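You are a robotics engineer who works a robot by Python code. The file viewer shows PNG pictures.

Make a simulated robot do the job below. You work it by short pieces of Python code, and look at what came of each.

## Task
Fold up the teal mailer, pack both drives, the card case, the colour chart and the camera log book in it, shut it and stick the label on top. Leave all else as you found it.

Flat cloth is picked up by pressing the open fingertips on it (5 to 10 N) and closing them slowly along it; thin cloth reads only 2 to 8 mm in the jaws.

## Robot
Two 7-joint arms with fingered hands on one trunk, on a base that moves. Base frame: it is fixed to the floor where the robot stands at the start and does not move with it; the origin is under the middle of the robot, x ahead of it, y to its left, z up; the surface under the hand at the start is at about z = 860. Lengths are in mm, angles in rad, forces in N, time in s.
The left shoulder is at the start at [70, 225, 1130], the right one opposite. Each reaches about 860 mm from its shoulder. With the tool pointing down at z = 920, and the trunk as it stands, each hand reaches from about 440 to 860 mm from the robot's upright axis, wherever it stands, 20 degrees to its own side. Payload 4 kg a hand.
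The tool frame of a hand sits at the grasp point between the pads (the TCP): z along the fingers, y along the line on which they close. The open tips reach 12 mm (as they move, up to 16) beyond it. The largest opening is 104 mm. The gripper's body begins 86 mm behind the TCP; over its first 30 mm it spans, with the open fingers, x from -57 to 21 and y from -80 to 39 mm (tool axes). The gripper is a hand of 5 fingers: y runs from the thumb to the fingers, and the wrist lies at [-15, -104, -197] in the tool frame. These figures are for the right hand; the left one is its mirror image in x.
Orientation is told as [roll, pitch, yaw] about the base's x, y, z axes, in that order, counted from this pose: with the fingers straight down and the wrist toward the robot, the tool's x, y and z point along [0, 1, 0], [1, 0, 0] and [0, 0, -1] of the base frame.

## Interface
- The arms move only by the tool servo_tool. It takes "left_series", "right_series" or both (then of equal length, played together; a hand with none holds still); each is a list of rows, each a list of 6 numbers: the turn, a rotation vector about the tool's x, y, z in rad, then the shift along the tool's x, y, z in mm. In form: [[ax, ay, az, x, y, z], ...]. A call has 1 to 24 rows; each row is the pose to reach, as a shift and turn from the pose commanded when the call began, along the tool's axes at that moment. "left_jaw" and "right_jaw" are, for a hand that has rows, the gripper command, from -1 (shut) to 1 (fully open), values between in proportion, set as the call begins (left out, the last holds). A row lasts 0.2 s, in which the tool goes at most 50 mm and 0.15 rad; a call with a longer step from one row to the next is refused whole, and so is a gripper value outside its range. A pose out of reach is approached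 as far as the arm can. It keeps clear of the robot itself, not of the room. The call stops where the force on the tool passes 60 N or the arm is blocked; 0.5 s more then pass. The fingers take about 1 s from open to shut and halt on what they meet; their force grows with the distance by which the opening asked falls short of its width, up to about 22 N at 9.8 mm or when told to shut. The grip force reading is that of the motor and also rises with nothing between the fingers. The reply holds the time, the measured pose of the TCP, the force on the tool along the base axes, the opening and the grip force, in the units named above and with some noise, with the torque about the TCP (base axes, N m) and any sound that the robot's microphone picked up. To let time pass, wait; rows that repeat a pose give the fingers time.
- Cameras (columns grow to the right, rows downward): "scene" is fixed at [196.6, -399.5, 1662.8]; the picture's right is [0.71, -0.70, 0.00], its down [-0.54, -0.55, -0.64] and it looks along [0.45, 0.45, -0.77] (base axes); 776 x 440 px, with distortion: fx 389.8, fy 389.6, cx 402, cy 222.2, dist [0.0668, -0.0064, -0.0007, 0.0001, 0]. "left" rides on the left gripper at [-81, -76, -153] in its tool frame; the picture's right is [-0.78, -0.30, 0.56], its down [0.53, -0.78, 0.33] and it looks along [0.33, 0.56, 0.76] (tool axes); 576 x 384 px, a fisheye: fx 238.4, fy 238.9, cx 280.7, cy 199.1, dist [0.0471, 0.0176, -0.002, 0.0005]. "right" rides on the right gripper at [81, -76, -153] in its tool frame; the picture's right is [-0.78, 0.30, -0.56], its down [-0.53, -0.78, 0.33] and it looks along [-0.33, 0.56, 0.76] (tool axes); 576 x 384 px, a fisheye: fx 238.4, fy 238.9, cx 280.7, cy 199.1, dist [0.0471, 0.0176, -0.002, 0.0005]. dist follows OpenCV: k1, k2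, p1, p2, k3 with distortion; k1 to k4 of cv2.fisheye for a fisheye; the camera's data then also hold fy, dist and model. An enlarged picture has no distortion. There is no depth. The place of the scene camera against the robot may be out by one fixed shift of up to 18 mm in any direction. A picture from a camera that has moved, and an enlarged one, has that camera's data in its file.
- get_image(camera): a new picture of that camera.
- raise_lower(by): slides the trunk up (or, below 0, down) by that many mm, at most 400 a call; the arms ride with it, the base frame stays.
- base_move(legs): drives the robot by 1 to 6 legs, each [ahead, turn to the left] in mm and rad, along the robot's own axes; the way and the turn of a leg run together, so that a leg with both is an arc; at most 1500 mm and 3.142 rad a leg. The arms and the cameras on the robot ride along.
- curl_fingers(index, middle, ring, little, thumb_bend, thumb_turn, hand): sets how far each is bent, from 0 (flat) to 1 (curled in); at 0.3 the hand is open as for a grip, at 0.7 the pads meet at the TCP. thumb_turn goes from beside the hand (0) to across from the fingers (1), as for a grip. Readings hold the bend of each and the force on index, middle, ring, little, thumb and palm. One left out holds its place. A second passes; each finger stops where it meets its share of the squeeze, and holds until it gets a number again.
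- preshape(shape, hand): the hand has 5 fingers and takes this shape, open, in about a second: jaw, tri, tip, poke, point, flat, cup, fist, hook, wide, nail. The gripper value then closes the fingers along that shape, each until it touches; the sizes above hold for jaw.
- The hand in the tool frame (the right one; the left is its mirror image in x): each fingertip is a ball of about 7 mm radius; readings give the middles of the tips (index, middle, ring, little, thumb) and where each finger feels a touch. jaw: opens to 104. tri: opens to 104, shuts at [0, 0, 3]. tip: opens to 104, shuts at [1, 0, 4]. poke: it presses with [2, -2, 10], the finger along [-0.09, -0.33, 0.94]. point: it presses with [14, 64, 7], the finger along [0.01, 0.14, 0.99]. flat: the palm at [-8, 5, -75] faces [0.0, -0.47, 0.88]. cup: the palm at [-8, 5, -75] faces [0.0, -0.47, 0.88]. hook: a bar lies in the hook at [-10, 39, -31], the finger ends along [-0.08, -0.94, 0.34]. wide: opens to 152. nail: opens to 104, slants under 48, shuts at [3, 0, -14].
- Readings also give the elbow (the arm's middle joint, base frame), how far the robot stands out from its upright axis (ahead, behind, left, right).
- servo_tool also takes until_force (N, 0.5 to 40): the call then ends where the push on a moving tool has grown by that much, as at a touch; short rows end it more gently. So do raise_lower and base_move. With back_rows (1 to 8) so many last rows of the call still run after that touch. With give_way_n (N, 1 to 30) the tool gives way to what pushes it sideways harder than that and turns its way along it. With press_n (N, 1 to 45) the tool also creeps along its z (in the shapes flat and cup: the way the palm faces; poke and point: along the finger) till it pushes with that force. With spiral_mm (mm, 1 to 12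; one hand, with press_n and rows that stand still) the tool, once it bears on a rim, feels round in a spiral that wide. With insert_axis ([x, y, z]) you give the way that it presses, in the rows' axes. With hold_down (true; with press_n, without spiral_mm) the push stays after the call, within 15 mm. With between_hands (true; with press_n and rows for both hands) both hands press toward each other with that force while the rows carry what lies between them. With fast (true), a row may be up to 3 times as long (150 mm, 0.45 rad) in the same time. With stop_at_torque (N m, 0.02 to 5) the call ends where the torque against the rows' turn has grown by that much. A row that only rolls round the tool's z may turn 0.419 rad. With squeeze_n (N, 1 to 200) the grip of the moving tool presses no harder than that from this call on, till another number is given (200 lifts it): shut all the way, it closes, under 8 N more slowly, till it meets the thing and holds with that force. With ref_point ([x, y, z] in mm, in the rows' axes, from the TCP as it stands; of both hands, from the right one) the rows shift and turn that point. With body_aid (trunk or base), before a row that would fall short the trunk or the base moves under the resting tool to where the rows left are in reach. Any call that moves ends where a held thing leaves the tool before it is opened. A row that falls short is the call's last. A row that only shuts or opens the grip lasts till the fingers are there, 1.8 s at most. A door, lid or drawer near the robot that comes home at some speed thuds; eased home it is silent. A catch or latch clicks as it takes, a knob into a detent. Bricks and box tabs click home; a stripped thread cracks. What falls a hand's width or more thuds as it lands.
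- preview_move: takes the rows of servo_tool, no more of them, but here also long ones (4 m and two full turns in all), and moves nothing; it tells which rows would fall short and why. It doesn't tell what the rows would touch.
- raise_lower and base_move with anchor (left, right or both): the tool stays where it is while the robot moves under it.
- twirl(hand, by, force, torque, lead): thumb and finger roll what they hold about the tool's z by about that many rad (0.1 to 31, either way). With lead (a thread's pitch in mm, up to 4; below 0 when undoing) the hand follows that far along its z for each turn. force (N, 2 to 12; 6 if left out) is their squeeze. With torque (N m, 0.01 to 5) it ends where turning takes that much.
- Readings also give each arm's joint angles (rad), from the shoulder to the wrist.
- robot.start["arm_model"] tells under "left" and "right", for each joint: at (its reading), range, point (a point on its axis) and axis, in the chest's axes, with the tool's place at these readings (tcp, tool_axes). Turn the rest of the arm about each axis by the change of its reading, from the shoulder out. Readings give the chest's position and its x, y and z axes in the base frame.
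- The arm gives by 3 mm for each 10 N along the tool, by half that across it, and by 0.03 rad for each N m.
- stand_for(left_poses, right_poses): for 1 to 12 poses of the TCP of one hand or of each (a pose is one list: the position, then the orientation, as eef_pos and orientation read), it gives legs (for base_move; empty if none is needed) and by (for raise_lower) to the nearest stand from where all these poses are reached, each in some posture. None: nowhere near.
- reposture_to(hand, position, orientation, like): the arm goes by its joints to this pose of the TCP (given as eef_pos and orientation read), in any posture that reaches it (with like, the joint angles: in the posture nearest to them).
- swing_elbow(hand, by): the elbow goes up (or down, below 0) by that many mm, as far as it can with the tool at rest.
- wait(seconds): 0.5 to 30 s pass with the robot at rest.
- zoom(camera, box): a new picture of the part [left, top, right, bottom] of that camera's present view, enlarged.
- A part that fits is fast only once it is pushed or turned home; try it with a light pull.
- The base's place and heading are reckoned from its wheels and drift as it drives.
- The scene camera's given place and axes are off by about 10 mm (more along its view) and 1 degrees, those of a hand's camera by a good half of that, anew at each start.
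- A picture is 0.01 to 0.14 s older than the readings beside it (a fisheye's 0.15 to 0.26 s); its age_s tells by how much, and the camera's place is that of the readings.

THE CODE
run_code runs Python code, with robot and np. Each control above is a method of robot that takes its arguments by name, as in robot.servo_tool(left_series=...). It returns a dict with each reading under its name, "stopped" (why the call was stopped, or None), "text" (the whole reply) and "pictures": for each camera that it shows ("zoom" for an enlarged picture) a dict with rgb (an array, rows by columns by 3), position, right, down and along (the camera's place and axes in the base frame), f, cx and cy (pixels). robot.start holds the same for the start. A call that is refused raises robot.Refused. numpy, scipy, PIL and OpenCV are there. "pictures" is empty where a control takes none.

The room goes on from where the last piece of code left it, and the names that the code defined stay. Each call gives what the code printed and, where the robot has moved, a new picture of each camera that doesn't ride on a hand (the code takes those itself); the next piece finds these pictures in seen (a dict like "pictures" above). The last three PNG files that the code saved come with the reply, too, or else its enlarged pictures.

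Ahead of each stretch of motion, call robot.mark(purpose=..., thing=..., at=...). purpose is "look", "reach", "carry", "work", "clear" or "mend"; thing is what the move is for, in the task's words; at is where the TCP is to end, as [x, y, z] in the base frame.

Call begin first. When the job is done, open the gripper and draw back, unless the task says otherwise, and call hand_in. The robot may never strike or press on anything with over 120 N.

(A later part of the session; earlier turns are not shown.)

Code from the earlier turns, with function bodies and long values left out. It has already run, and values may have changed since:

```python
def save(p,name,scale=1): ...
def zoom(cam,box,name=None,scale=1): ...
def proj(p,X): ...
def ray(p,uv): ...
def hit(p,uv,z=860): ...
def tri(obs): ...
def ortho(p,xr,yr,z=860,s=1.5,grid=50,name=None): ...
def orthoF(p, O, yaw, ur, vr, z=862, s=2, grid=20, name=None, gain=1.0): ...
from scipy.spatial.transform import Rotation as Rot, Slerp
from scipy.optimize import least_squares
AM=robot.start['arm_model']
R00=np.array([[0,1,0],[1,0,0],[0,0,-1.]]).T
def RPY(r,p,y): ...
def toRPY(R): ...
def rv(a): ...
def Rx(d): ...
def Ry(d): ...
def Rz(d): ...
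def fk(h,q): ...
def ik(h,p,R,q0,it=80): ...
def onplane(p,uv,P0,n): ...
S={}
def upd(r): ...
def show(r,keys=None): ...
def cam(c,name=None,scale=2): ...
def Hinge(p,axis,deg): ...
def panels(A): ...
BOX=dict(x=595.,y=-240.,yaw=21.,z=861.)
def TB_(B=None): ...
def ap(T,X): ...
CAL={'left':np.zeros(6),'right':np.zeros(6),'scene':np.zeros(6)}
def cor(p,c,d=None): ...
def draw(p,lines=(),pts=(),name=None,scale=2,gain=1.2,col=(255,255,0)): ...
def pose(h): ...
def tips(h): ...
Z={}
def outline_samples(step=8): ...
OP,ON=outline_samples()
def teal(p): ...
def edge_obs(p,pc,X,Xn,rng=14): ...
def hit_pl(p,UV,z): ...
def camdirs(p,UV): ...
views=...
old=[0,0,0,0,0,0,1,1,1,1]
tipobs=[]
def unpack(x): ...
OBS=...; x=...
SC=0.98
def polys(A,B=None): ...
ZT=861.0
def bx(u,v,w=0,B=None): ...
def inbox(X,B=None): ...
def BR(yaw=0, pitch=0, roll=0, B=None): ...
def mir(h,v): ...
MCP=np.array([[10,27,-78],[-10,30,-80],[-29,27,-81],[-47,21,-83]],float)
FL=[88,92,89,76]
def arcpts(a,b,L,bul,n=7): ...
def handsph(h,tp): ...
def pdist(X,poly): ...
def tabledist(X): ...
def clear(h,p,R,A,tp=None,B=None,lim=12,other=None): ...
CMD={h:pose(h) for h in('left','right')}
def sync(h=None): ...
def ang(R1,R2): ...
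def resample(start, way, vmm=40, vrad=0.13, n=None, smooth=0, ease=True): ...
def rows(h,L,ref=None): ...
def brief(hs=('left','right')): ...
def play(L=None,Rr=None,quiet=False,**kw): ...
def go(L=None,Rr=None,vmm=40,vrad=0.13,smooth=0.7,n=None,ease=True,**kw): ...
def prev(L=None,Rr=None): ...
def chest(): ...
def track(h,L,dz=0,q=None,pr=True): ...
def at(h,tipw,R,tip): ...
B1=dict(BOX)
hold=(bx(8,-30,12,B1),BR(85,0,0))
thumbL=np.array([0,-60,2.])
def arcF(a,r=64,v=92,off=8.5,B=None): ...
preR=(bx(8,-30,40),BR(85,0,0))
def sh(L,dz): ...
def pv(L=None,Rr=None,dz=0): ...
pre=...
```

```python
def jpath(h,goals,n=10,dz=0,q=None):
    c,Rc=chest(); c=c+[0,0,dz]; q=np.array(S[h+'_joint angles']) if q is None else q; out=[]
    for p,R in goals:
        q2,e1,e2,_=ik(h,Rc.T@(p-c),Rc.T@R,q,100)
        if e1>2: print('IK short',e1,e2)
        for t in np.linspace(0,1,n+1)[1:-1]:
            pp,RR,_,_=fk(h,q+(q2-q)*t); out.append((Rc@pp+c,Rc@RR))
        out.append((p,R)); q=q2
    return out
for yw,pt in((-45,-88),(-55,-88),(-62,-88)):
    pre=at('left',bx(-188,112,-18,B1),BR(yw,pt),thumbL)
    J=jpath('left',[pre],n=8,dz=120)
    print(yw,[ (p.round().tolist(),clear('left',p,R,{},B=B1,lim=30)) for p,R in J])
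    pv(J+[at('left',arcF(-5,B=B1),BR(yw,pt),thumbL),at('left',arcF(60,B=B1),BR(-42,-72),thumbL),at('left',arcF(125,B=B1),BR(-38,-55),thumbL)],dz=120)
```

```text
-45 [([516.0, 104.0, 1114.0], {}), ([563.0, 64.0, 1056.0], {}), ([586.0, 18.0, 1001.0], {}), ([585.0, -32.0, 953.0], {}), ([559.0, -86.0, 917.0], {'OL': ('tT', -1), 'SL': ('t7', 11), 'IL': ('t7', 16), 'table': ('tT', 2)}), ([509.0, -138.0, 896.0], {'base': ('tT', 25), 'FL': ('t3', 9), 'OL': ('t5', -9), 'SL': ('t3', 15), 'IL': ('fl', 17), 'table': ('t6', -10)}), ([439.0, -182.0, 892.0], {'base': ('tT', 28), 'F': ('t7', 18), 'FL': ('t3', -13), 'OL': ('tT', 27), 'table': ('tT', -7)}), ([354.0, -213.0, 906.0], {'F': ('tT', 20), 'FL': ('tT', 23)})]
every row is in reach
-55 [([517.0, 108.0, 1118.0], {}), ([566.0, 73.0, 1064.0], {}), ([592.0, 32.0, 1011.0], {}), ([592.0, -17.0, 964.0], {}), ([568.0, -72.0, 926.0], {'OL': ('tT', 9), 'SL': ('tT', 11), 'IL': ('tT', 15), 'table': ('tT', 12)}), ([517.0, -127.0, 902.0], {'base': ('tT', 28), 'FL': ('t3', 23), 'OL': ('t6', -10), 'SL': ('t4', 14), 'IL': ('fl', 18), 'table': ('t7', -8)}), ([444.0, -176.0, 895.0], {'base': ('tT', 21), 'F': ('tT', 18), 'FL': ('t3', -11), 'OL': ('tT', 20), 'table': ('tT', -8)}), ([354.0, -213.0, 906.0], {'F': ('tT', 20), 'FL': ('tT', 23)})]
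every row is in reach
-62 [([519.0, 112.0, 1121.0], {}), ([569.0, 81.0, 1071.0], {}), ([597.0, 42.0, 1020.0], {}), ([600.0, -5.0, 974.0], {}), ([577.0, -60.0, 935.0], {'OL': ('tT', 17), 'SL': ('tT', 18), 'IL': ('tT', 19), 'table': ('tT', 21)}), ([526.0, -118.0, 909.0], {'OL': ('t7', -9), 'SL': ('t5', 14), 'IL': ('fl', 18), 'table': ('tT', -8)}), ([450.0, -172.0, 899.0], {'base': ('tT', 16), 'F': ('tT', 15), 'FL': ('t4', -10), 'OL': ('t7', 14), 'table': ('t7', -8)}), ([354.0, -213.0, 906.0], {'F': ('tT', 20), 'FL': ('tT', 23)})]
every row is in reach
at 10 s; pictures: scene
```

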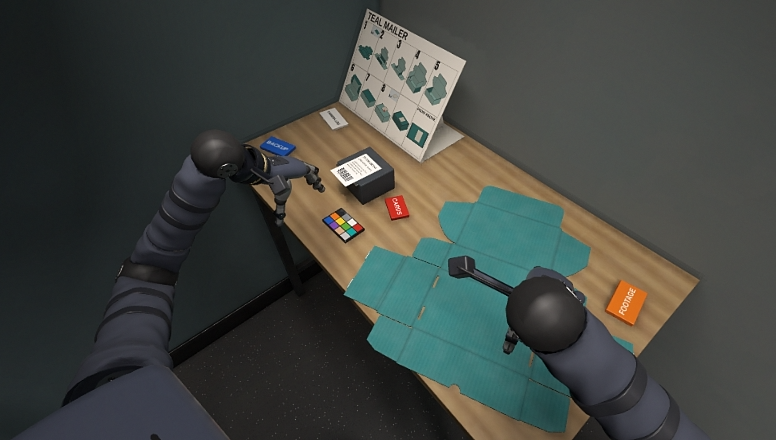

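```python
robot.mark(purpose='reach',thing='teal mailer',at=list(map(float,preR[0])))
r=upd(robot.raise_lower(by=120,anchor='both')); print(r['stopped']); sync(); brief()
pre=at('left',bx(-192,112,-18,B1),BR(-48,-88),thumbL)
wl=[(np.array([495,60,1040.]),BR(-22,-25)),(np.array([450,-70,1005.]),BR(-36,-56)),(np.array([362,-190,965.]),BR(-46,-82)),pre]
wr=[(bx(0,-50,130),BR(55,0,0)),preR]
Ls=resample(CMD['left'],wl,smooth=0.8); Rs=resample(CMD['right'],wr,n=len(Ls),smooth=0.8)
print(len(Ls),len(Rs))
for a,b in zip(Ls,Rs): 
    c=clear('left',*a,{},lim=20,other=b)
    if c: print(a[0].round(),c)
pv(Ls,Rs)
```

```text
None
L p [ 450.2  137.1 1048.9] box [-10.7 409.2 185.4] err [0. 0. 0.] 0.0 F [-0.1, -0.2, 0.9] gap 103.7 ff [0.0, 0.0, 0.0, 0.0, 0.1, 0.0]
R p [ 541.9 -336.7 1086.7] box [-89.  -67.  223.2] err [0. 0. 0.] 0.0 F [-0.6, -0.4, -0.3] gap 103.7 ff [0.0, 0.1, 0.1, 0.0, 0.0, 0.0]
15 15
every row is in reach
at 13 s; pictures: scene
```

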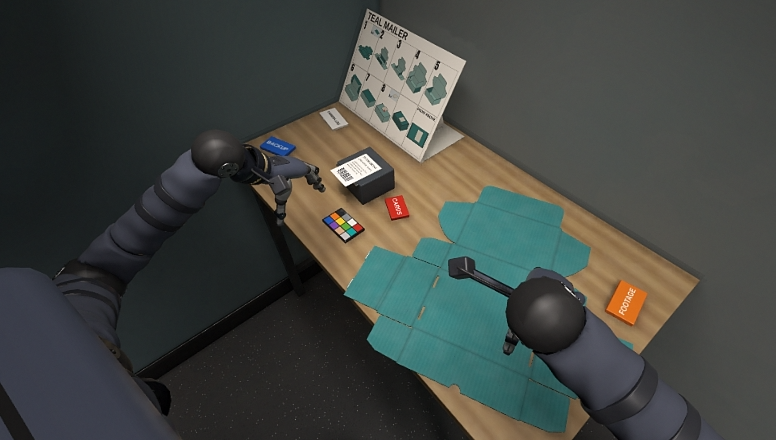

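```python
r=play(Ls,Rs)
Lp3=cam('left'); Rp3=cam('right')
Z['r4']=zoom('right',[0,60,300,360]); 
robot.mark(purpose='reach',thing='teal mailer',at=list(map(float,bx(8,-30,10))))
r=go(Rr=[(bx(8,-30,2),BR(85,0,0))],vmm=5,smooth=0,ease=False,until_force=5)
print(tips('right')); print(r['text'])
Rp4=cam('right')
PL=list(polys({}).values()); TP=list(tips('left'))+list(tips('right'))
draw(cor(Lp3,'left'),PL,TP,'a.png');_=draw(cor(Rp4,'right'),PL,TP,'b.png')
```

```text
>> left joints allow a turn about the tool's z of: [1.92, -1.92] | right joints allow a turn about the tool's z of: [3.84, -0.873]
L p [ 349.7 -213.7  905.7] box [-226.6  115.    42.2] err [-0.6  0.9  0.2] 0.004 F [0.4, 1.1, 0.1] gap 103.7 ff [0.1, 0.1, 0.0, 0.0, 0.0, 0.1]
R p [ 620.5 -269.6  902.7] box [  8.  -31.3  39.2] err [ 0.4 -1.3 -0.8] 0.006 F [0.3, 0.6, 0.2] gap 103.7 ff [0.0, 0.1, 0.0, 0.0, 0.0, 0.0]
  >> right_touch: [-, [-7.6, 62.0, 11.3], -, -, -] | right joints allow a turn about the tool's z of: [3.84, -0.698] | stopped in row 8 (right hand): the force on the tool changed by as much as was asked; the commanded pose now lies on the row's line, as far along as the tool got
STOPPED: stopped in row 8 (right hand): the force on the tool changed by as much as was asked; the commanded pose now lies on the row's line, as far along as the tool got
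R p [ 621.1 -267.9  874.4] box [  9.1 -29.9  10.9] err [0. 0. 0.] 0.0 F [0.5, -0.3, 0.4] gap 103.7 ff [0.1, 1.4, 0.0, 0.0, 0.1, 0.1]
[[ 600.78 -213.93  871.84]
 [ 616.4  -208.49  870.7 ]
 [ 632.52 -203.78  874.55]
 [ 647.75 -201.31  893.89]
 [ 636.74 -324.77  871.73]]
time_s: 18.9
left_eef_pos: [349.7, -213.7, 906.0]
left_orientation: [-0.002, -1.534, -0.481]
left_wrist_force: [-0.3, 0.4, -0.8]
left_wrist_torque: [0.02, -0.04, -0.03]
left_finger_gap: 103.7
left_finger_force: 0.2
left_shape: jaw
left_bend: [0.3, 0.3, 0.3, 0.3, 0.3, 0.97]
left_finger forces: [0.0, 0.0, 0.0, 0.0, 0.1, 0.1]
left_fingertips: [[-5.9, 57.4, 3.8], [10.6, 59.0, 4.1], [28.0, 59.0, 0.6], [42.7, 56.8, -18.2], [0.6, -58.7, 1.9]]
left_joint angles: [-0.372, 0.424, -0.651, 1.676, 0.138, 1.052, -0.047]
left_elbow: [-55.5, 28.0, 962.3]
right_eef_pos: [621.1, -267.9, 874.4]
right_orientation: [-0.003, -0.008, 1.839]
right_wrist_force: [0.5, -0.3, 0.4]
right_wrist_torque: [0.1, 0.02, -0.03]
right_finger_gap: 103.7
right_finger_force: 0.0
right_shape: jaw
right_bend: [0.3, 0.3, 0.3, 0.3, 0.3, 0.97]
right_finger forces: [0.1, 1.4, 0.0, 0.0, 0.1, 0.1]
right_fingertips: [[5.3, 57.4, 3.0], [-11.2, 58.5, 4.2], [-28.0, 58.8, 0.4], [-43.4, 57.3, -18.9], [0.0, -59.0, 2.2]]
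right_touch: [-, [-7.6, 62.0, 11.3], -, -, -]
right_joint angles: [1.026, 0.387, -1.127, 1.089, 1.627, -1.215, -1.175]
right_elbow: [434.0, -572.7, 1096.4]
right joints allow a turn about the tool's z of: [3.84, -0.698]
trunk travel left (down, up): [-746.0, 194.0]
robot x, y, heading: [35.7, -311.2, 0.193]
stands out: [657.0, 270.0, 428.0, 413.0]
chest position: [35.6, -311.4, 1250.8]
chest axes: [[0.9821, 0.1884, 0.0002], [-0.1884, 0.9821, 0.0], [-0.0002, -0.0001, 1.0]]
stopped in row 8 (right hand): the force on the tool changed by as much as was asked; the commanded pose now lies on the row's line, as far along as the tool got
at 19 s; pictures: scene, a.png, b.png
```

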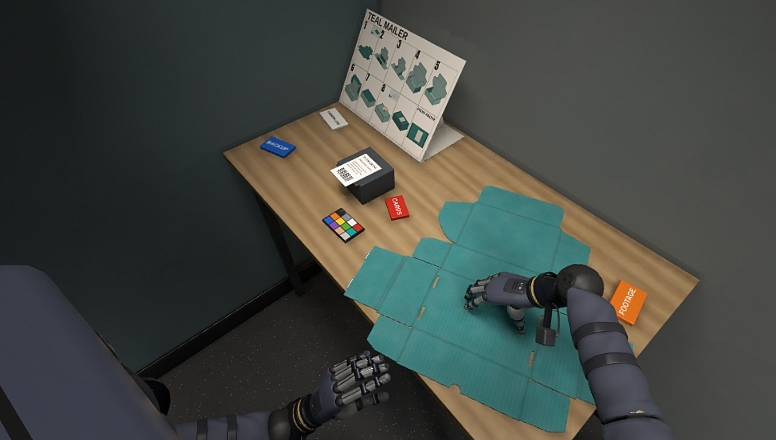

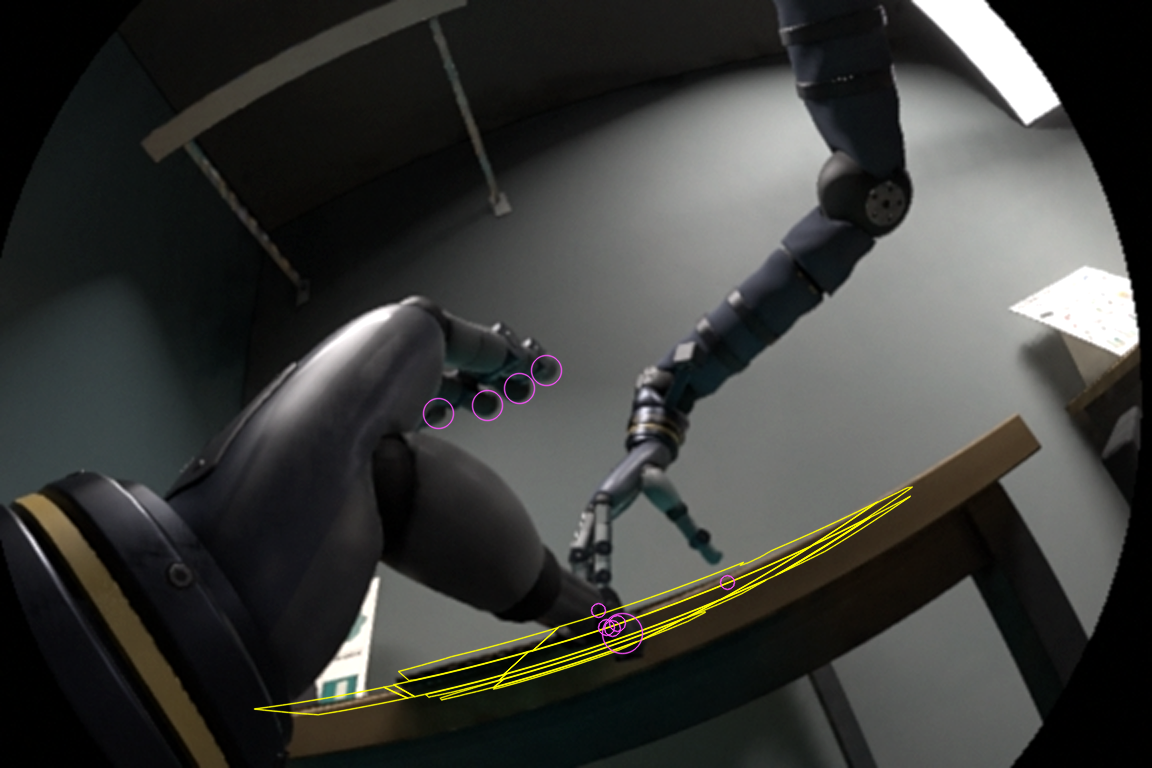

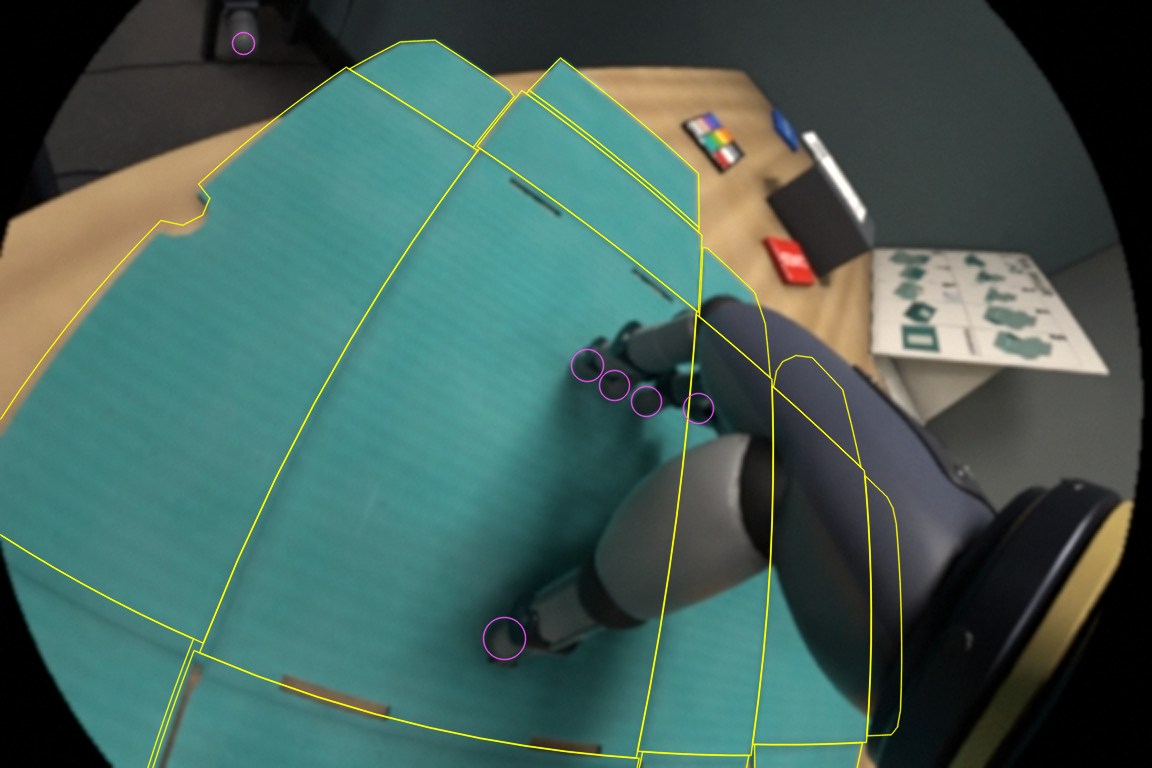

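```python
Z['r5']=zoom('right',[40,230,260,384]); Z['r6']=zoom('right',[100,10,380,200]); Z['s2']=zoom('scene',[335,170,650,440])
views+= [('right',Rp3),('right',Rp4),('right',Z['r4']),('right',Z['r5']),('right',Z['r6']),('scene',Z['s2'])]; old+=[0]*6
def slotsamples():
    P=[];N=[]
    for s in(1,-1):
        for e in(1,-1):
            for u in (33,44,55): P.append([u*e,119*s,0])
    return np.array(P)
def fit(x,rngs):
  global OBS
  for rng in rngs:
    C,B,B0,sc_=unpack(x); OBS=[]
    for (c,p),o in zip(views,old):
        T=TB_(B0 if o else B); ob=edge_obs(p,cor(p,c,C[c]),ap(T,OP*sc_),ON@T[:3,:3].T,rng)
        OBS.append((np.array([i for i,_ in ob],int),camdirs(p,[q for _,q in ob])))
    def res(x):
        C,B,B0,sc_=unpack(x); r=[]
        for (c,p),o,(I,D) in zip(views,old,OBS):
            if len(I)==0: continue
            q=cor(p,c,C[c]); M=np.array([q['right'],q['down'],q['along']]).T; d=D@M.T
            T=TB_(B0 if o else B); H=q['position']+d*((B['z']-q['position'][2])/d[:,2])[:,None]
            Hb=(H-T[:3,3])@T[:3,:3]; r.append(((Hb-OP[I]*sc_)*ON[I]).sum(1)/3.0)
        for c,p,uv,X,w in tipobs:
            q=cor(p,c,C[c]); r.append(np.cross(X-q['position'],ray(q,uv))*w/1.0)
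        for c,sp,sa in(('left',4,0.5),('right',4,0.5),('scene',14,1.2)): r.append(C[c][:3]/sp); r.append(C[c][3:]/sa)
        r.append([(B['z']-862.3)/0.2,(sc_-1)/0.02]); return np.concatenate(r)
    sol=least_squares(res,x,loss='soft_l1'); x=sol.x
    print([len(o[0]) for o in OBS],np.round(x,3),np.sqrt(np.mean(sol.fun**2)))
  return x
x=fit(x,[12,7,6])
C,B,B0,sc_=unpack(x); CAL.update({k:np.array(v) for k,v in C.items()}); BOX.update(B); SC=sc_; print(SC)
PL=list(polys({}).values()); TP=list(tips('left'))+list(tips('right'))
draw(cor(Z['r5'],'right'),PL,TP,'a.png');_=draw(cor(Rp4,'right'),PL,TP,'b.png');_=draw(cor(Z['s2'],'scene'),PL,TP,'c.png')
```

```text
[179, 132, 135, 102, 185, 176, 167, 61, 71, 83, 68, 58, 95, 0, 51, 173] [  -2.63    1.62    3.02    0.05   -0.36   -0.06   -1.06    2.47    9.19   -0.01    0.32   -0.23    8.31   11.38   24.91    0.74    0.21    0.08  603.66
 -243.07   20.31  862.29  596.57 -238.26   20.83    0.98] 0.4118458794707556
[122, 127, 112, 102, 163, 177, 152, 61, 72, 82, 60, 58, 80, 0, 54, 175] [  -2.58    1.63    3.07    0.06   -0.38   -0.09   -1.04    2.38    9.28   -0.01    0.33   -0.23    8.23   10.82   24.4     0.72    0.22    0.06  603.96
 -243.19   20.33  862.28  596.8  -238.37   20.82    0.98] 0.33656013982843935
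[111, 128, 107, 102, 149, 177, 125, 58, 72, 82, 52, 52, 75, 0, 52, 175] [  -2.55    1.48    3.04    0.03   -0.4    -0.11   -0.86    2.46    9.73    0.04    0.29   -0.24    8.71   10.72   24.57    0.72    0.19    0.03  604.28
 -243.08   20.37  862.27  597.22 -238.28   20.85    0.98] 0.31355023181345976
0.9819963891006517
at 19 s; pictures: a.png, b.png, c.png
```

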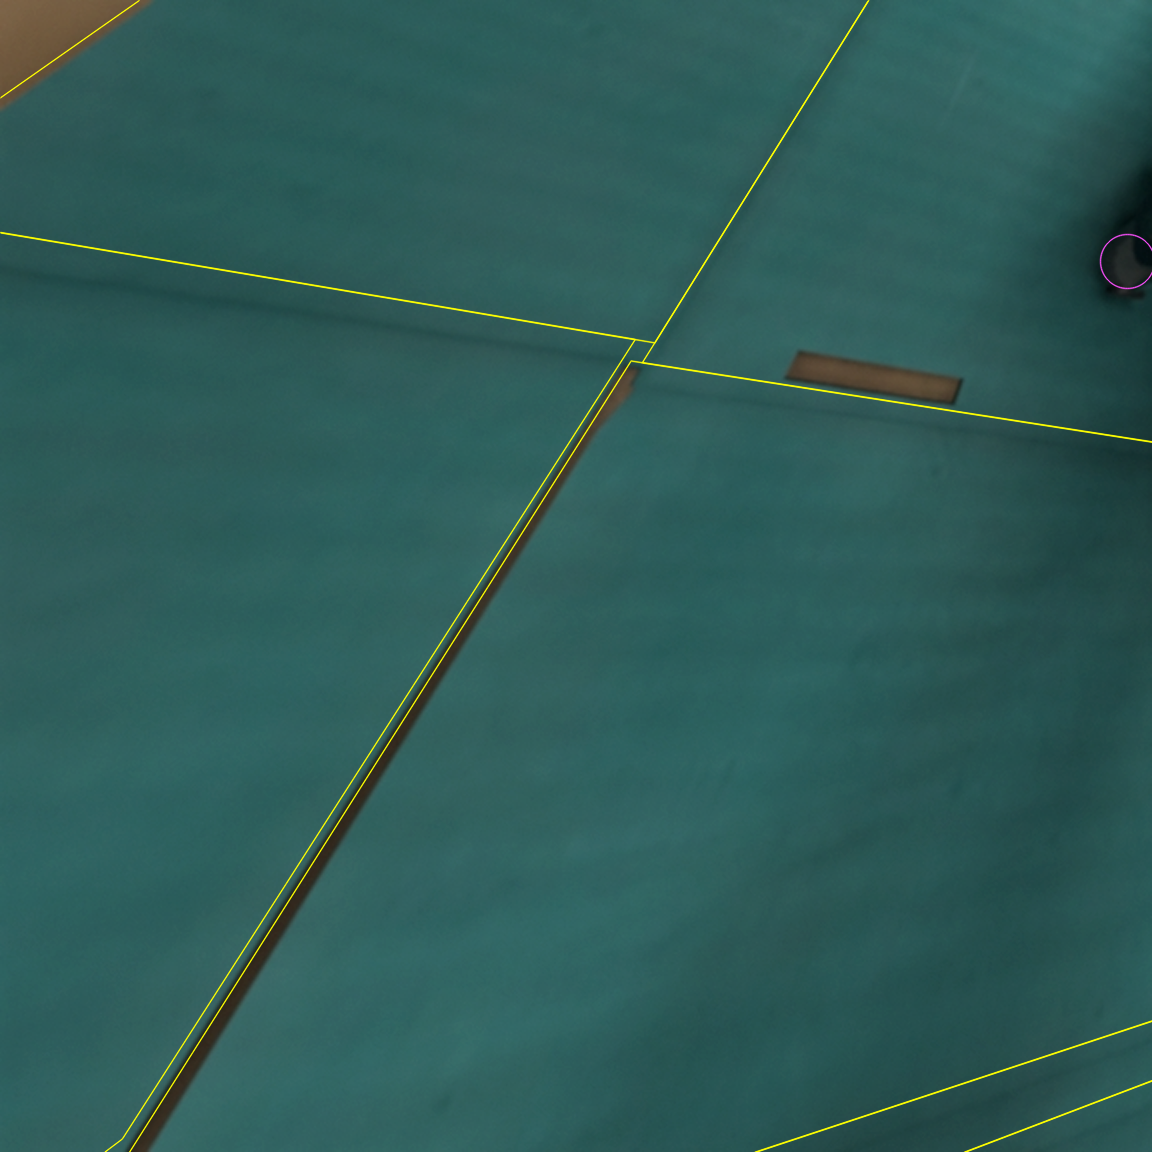

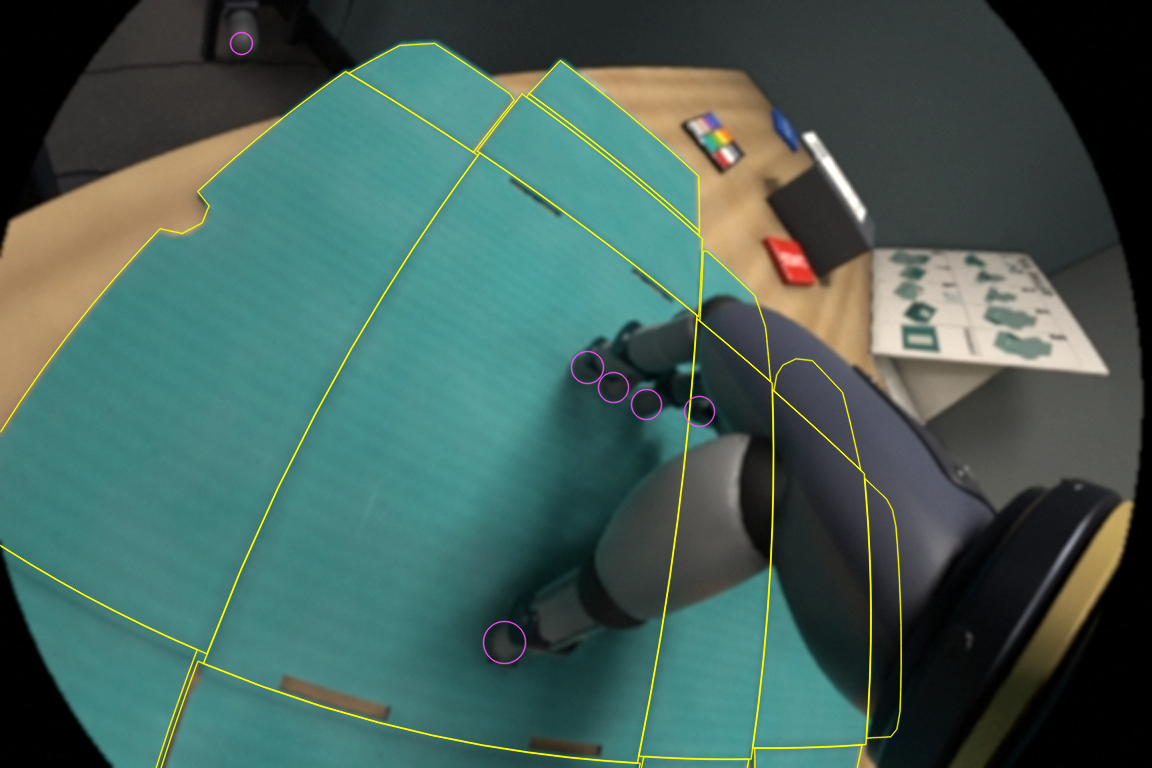

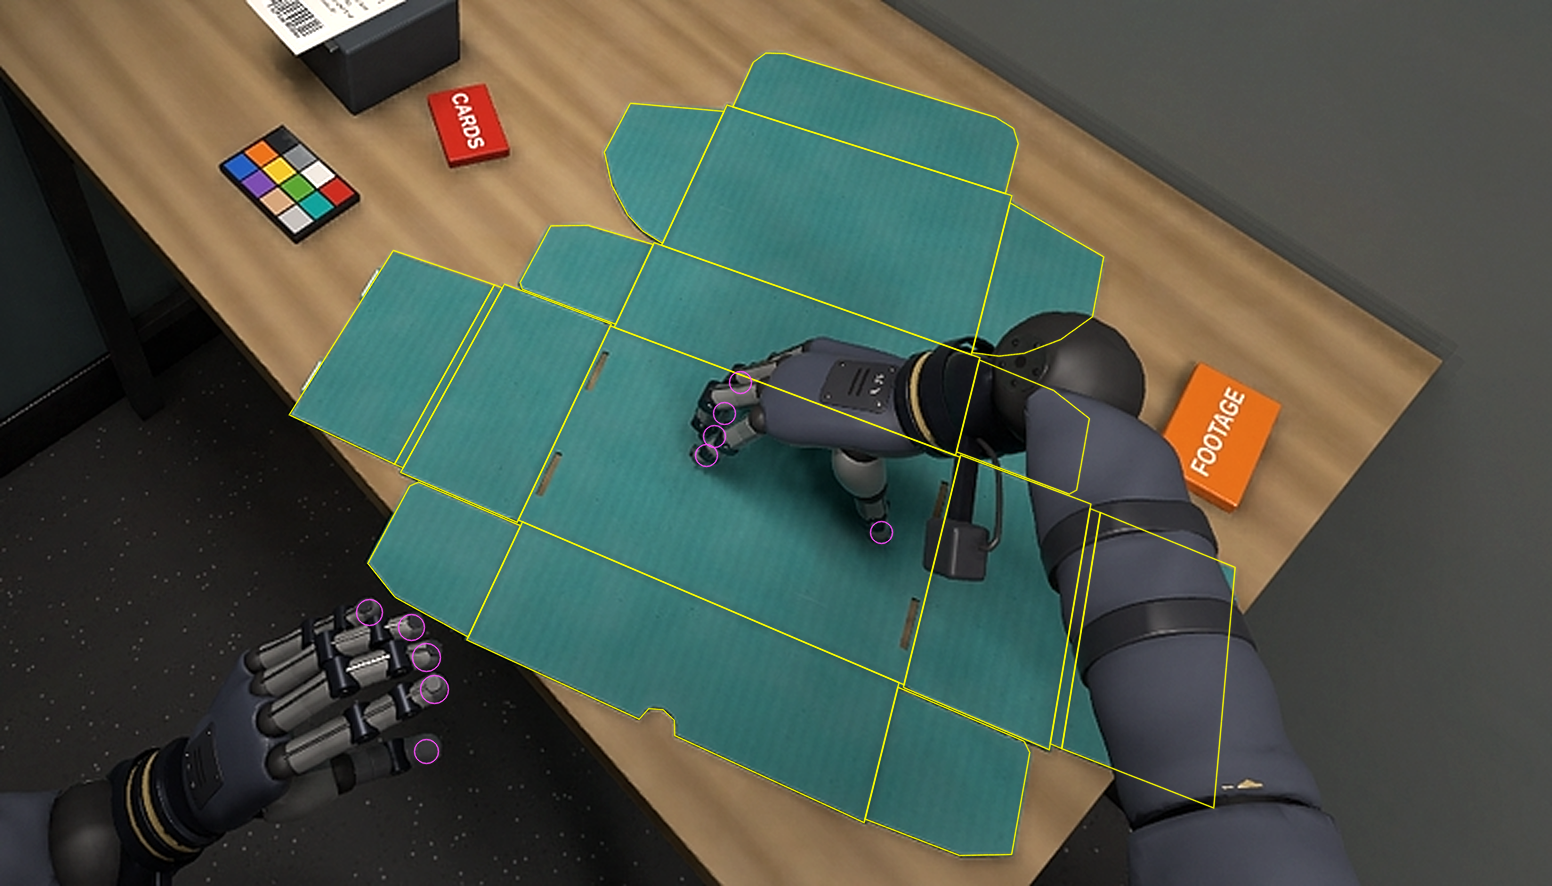

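```python
BOX['z']=861.7; ZT=860.7
p,R=CMD['right']
robot.mark(purpose='work',thing='teal mailer',at=list(map(float,p+[-35,-10,-4])))
d=np.array([0,0,-4.]); s_=np.array([-35,-10,0.])
r=play(Rr=[(p+d,R),(p+d+s_*0.15,R),(p+d+s_*0.5,R),(p+d+s_*0.85,R),(p+d+s_,R)])
B1=dict(BOX); B1['x']-=35; B1['y']-=10
def look(A,B=None,box=[335,150,650,440],hands=('left','right'),sc=2,model=True):
    PL=list(polys(A,B).values()) if model else []; TP=(list(tips('left'))+list(tips('right'))) if model else []
    out={}
    out['scene']=cor(zoom('scene',box),'scene'); draw(out['scene'],PL,TP,'a.png',sc,gain=1.4)
    for h,n in zip(hands,('b.png','c.png')):
        out[h]=cor(cam(h),h); draw(out[h],PL,TP,n,2)
    return out
V=look({},B1)
```

```text
>> right_touch: [-, [-8.7, 63.9, 11.0], -, -, -] | right joints allow a turn about the tool's z of: [2.618, -1.92]
R p [ 588.2 -274.2  872.9] box [-25.9 -23.6  11.2] err [2.1 3.7 2.5] 0.015 F [2.6, 1.7, 7.2] gap 104.0 ff [0.0, 7.1, 0.0, 0.1, 0.4, 0.0]
at 20 s; pictures: scene, a.png, b.png, c.png
```

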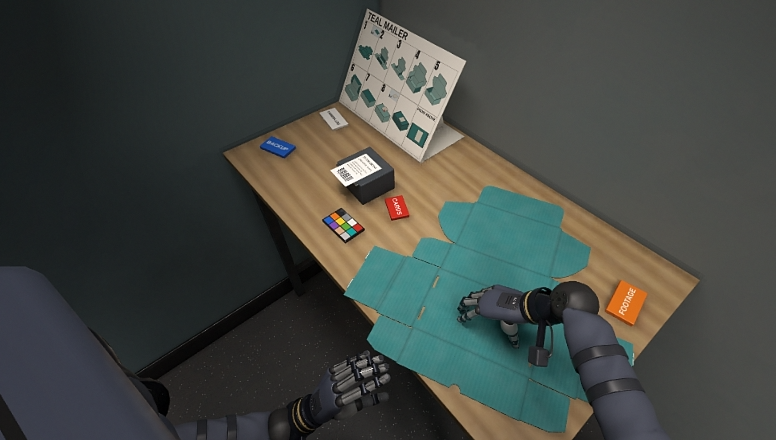

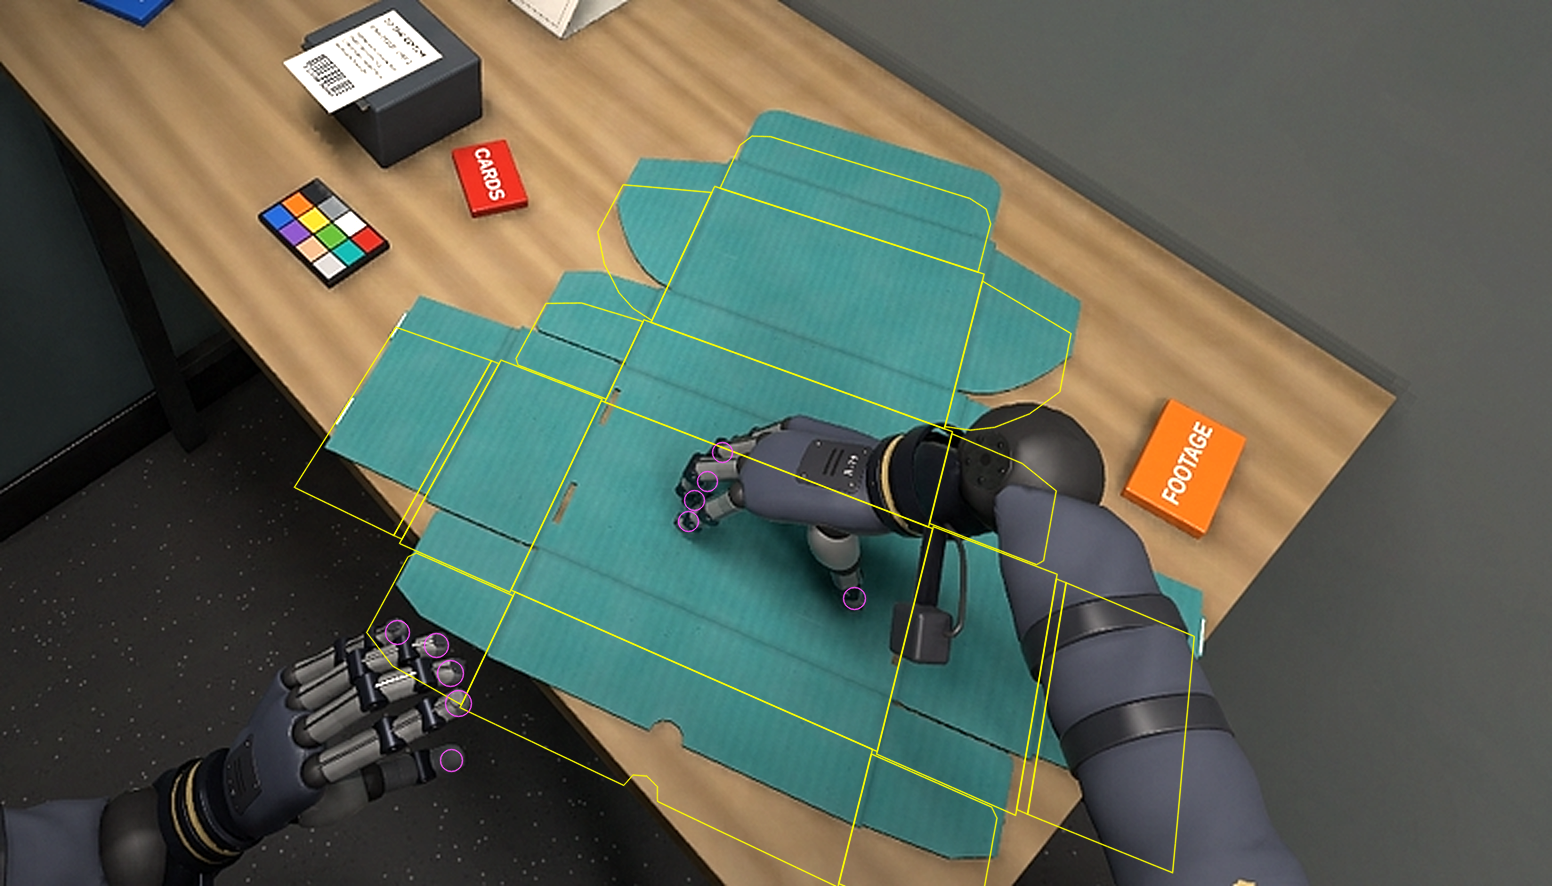

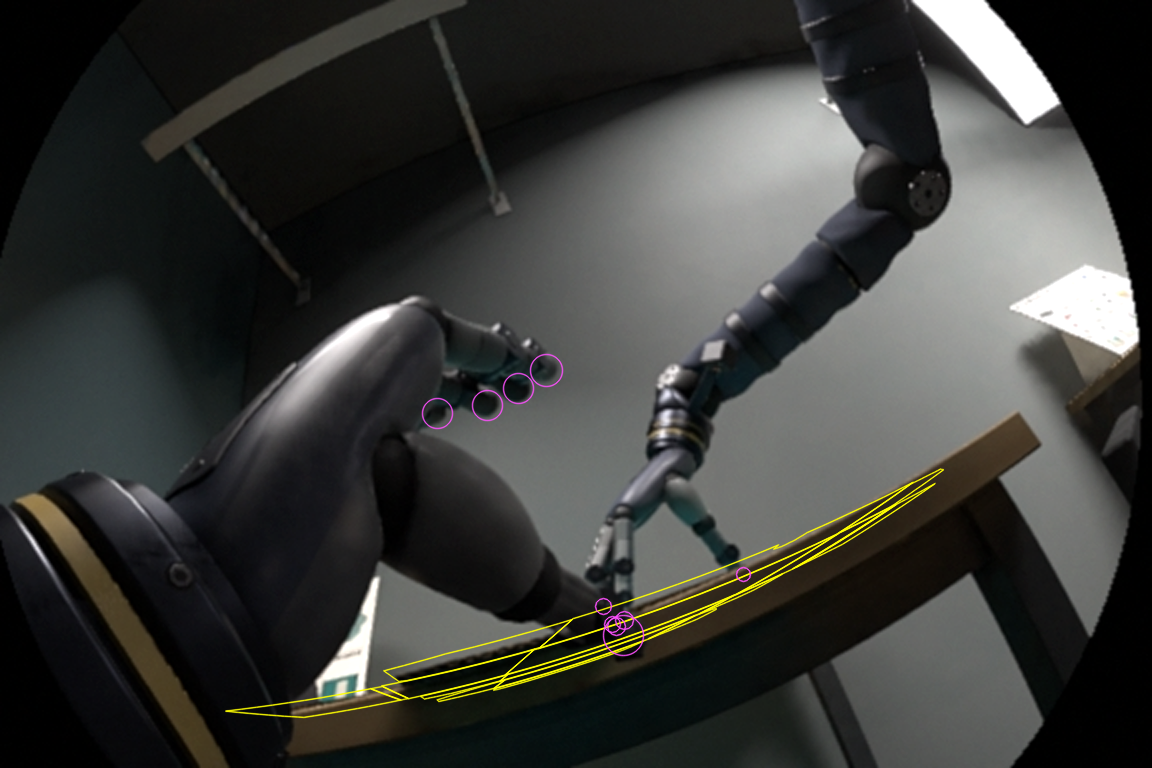

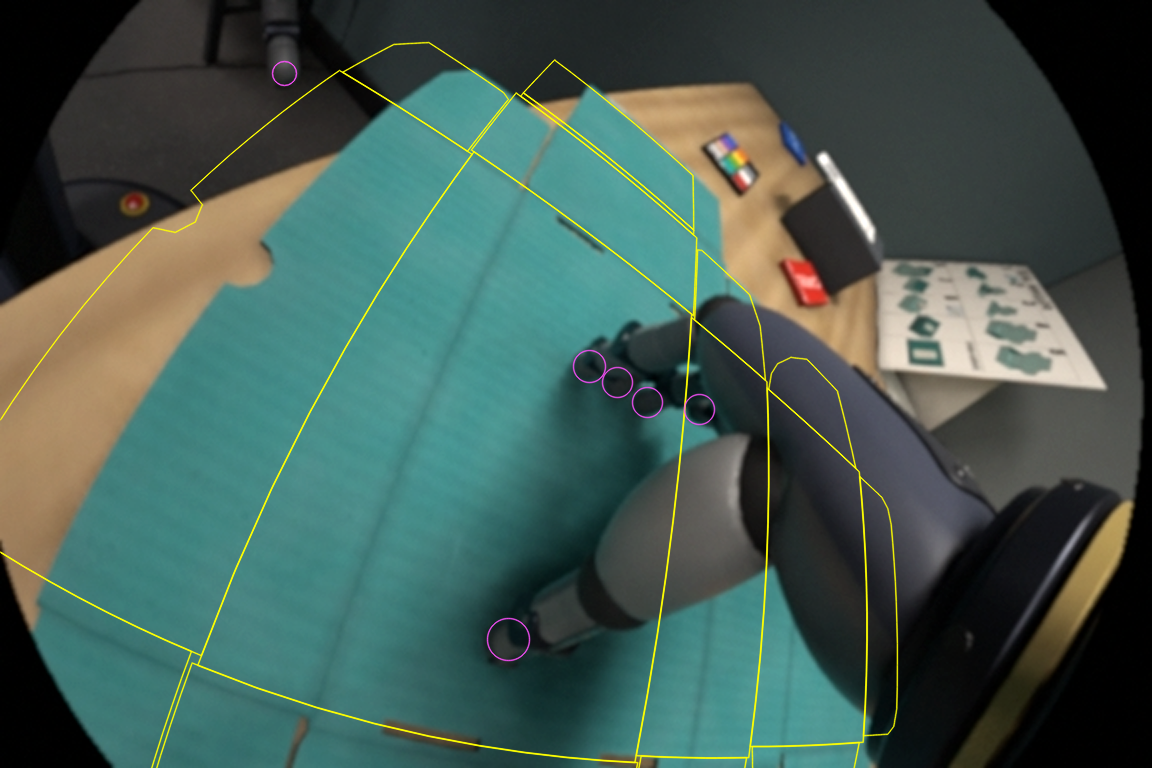

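```python
def arcF(a,r=64,v=92,off=8.5,B=None):
    a=np.radians(a); return bx(-81.5-r*np.cos(a)-off*np.sin(a),v,r*np.sin(a)-off*np.cos(a),B)
thumbL=np.array([0,-60,2.5])
hold=(bx(12,-30,6.0),BR(85,-1.5,0))
wr=[(CMD['right'][0]+[3,0,9],CMD['right'][1]),(bx(10,-30,17),hold[1]),hold]
under=at('left',bx(-155,126,-18),BR(-40,-95),thumbL)
arc=[at('left',bx(-155,126,-8),BR(-40,-95),thumbL),at('left',bx(-154,124,9),BR(-40,-92),thumbL),at('left',arcF(30,64,115),BR(-40,-86),thumbL),at('left',arcF(45,62,105),BR(-39,-80),thumbL),at('left',arcF(60,62,100),BR(-38,-75),thumbL)]
for w,a in zip([under]+arc,(0,0,15,30,45,60)): print(clear('left',*w,{'F':a},other=hold))
pv([under]+arc)
robot.mark(purpose='reach',thing='teal mailer',at=list(map(float,under[0])))
r=go([under],wr,vmm=14,smooth=0.3)
robot.mark(purpose='work',thing='teal mailer',at=list(map(float,arc[-1][0])))
r=go(arc,vmm=12,smooth=0.5); print(S.get('left_touch'))
V=look({'F':60})
```

```text
{'F': ('tT', 9), 'FL': ('tT', 8), 'table': ('tT', 3)}
{'F': ('tT', 1), 'FL': ('tT', -2), 'table': ('tT', 3)}
{'F': ('tT', 1), 'FL': ('tT', 0), 'table': ('tT', 7)}
{'F': ('tT', -1), 'FL': ('tT', 0)}
{'F': ('tT', -1), 'FL': ('t7', 6)}
{'F': ('tT', -1), 'FL': ('t7', 10)}
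every row is in reach
  >> right_touch: [-, [-9.7, 62.5, 10.8], -, -, [1.0, -60.1, 8.4]] | left joints allow a turn about the tool's z of: [2.094, -1.92] | right joints allow a turn about the tool's z of: [3.665, -0.698]
L p [ 405.6 -176.6  903.9] box [-163.1  131.5   42.2] err [-2.2 -0.3  0.6] 0.005 F [0.5, 0.4, 0.4] gap 103.7 ff [0.1, 0.0, 0.0, 0.0, 0.0, 0.1]
R p [ 625.2 -266.4  872.6] box [ 11.5 -29.1  10.9] err [-0.8  0.6  4.9] 0.005 F [-2.8, -1.6, 8.6] gap 103.4 ff [0.1, 6.2, 0.0, 0.0, 2.0, 0.0]
  >> left_touch: [-, -, -, -, [2.4, -56.3, 3.5]] | right_touch: [-, [-7.8, 63.0, 10.6], -, -, [2.8, -65.2, 7.3]] | left joints allow a turn about the tool's z of: [4.538, -0.698]
L p [ 467.  -194.2  969.8] box [-111.7   93.6  108.1] err [-2.6  0.8  0.1] 0.011 F [-4.7, 1.0, -2.6] gap 98.8 ff [0.0, 0.0, 0.1, 0.1, 5.0, 0.1]
[None, None, None, None, [2.4, -56.3, 3.5]]
at 29 s; pictures: scene, a.png, b.png, c.png
```

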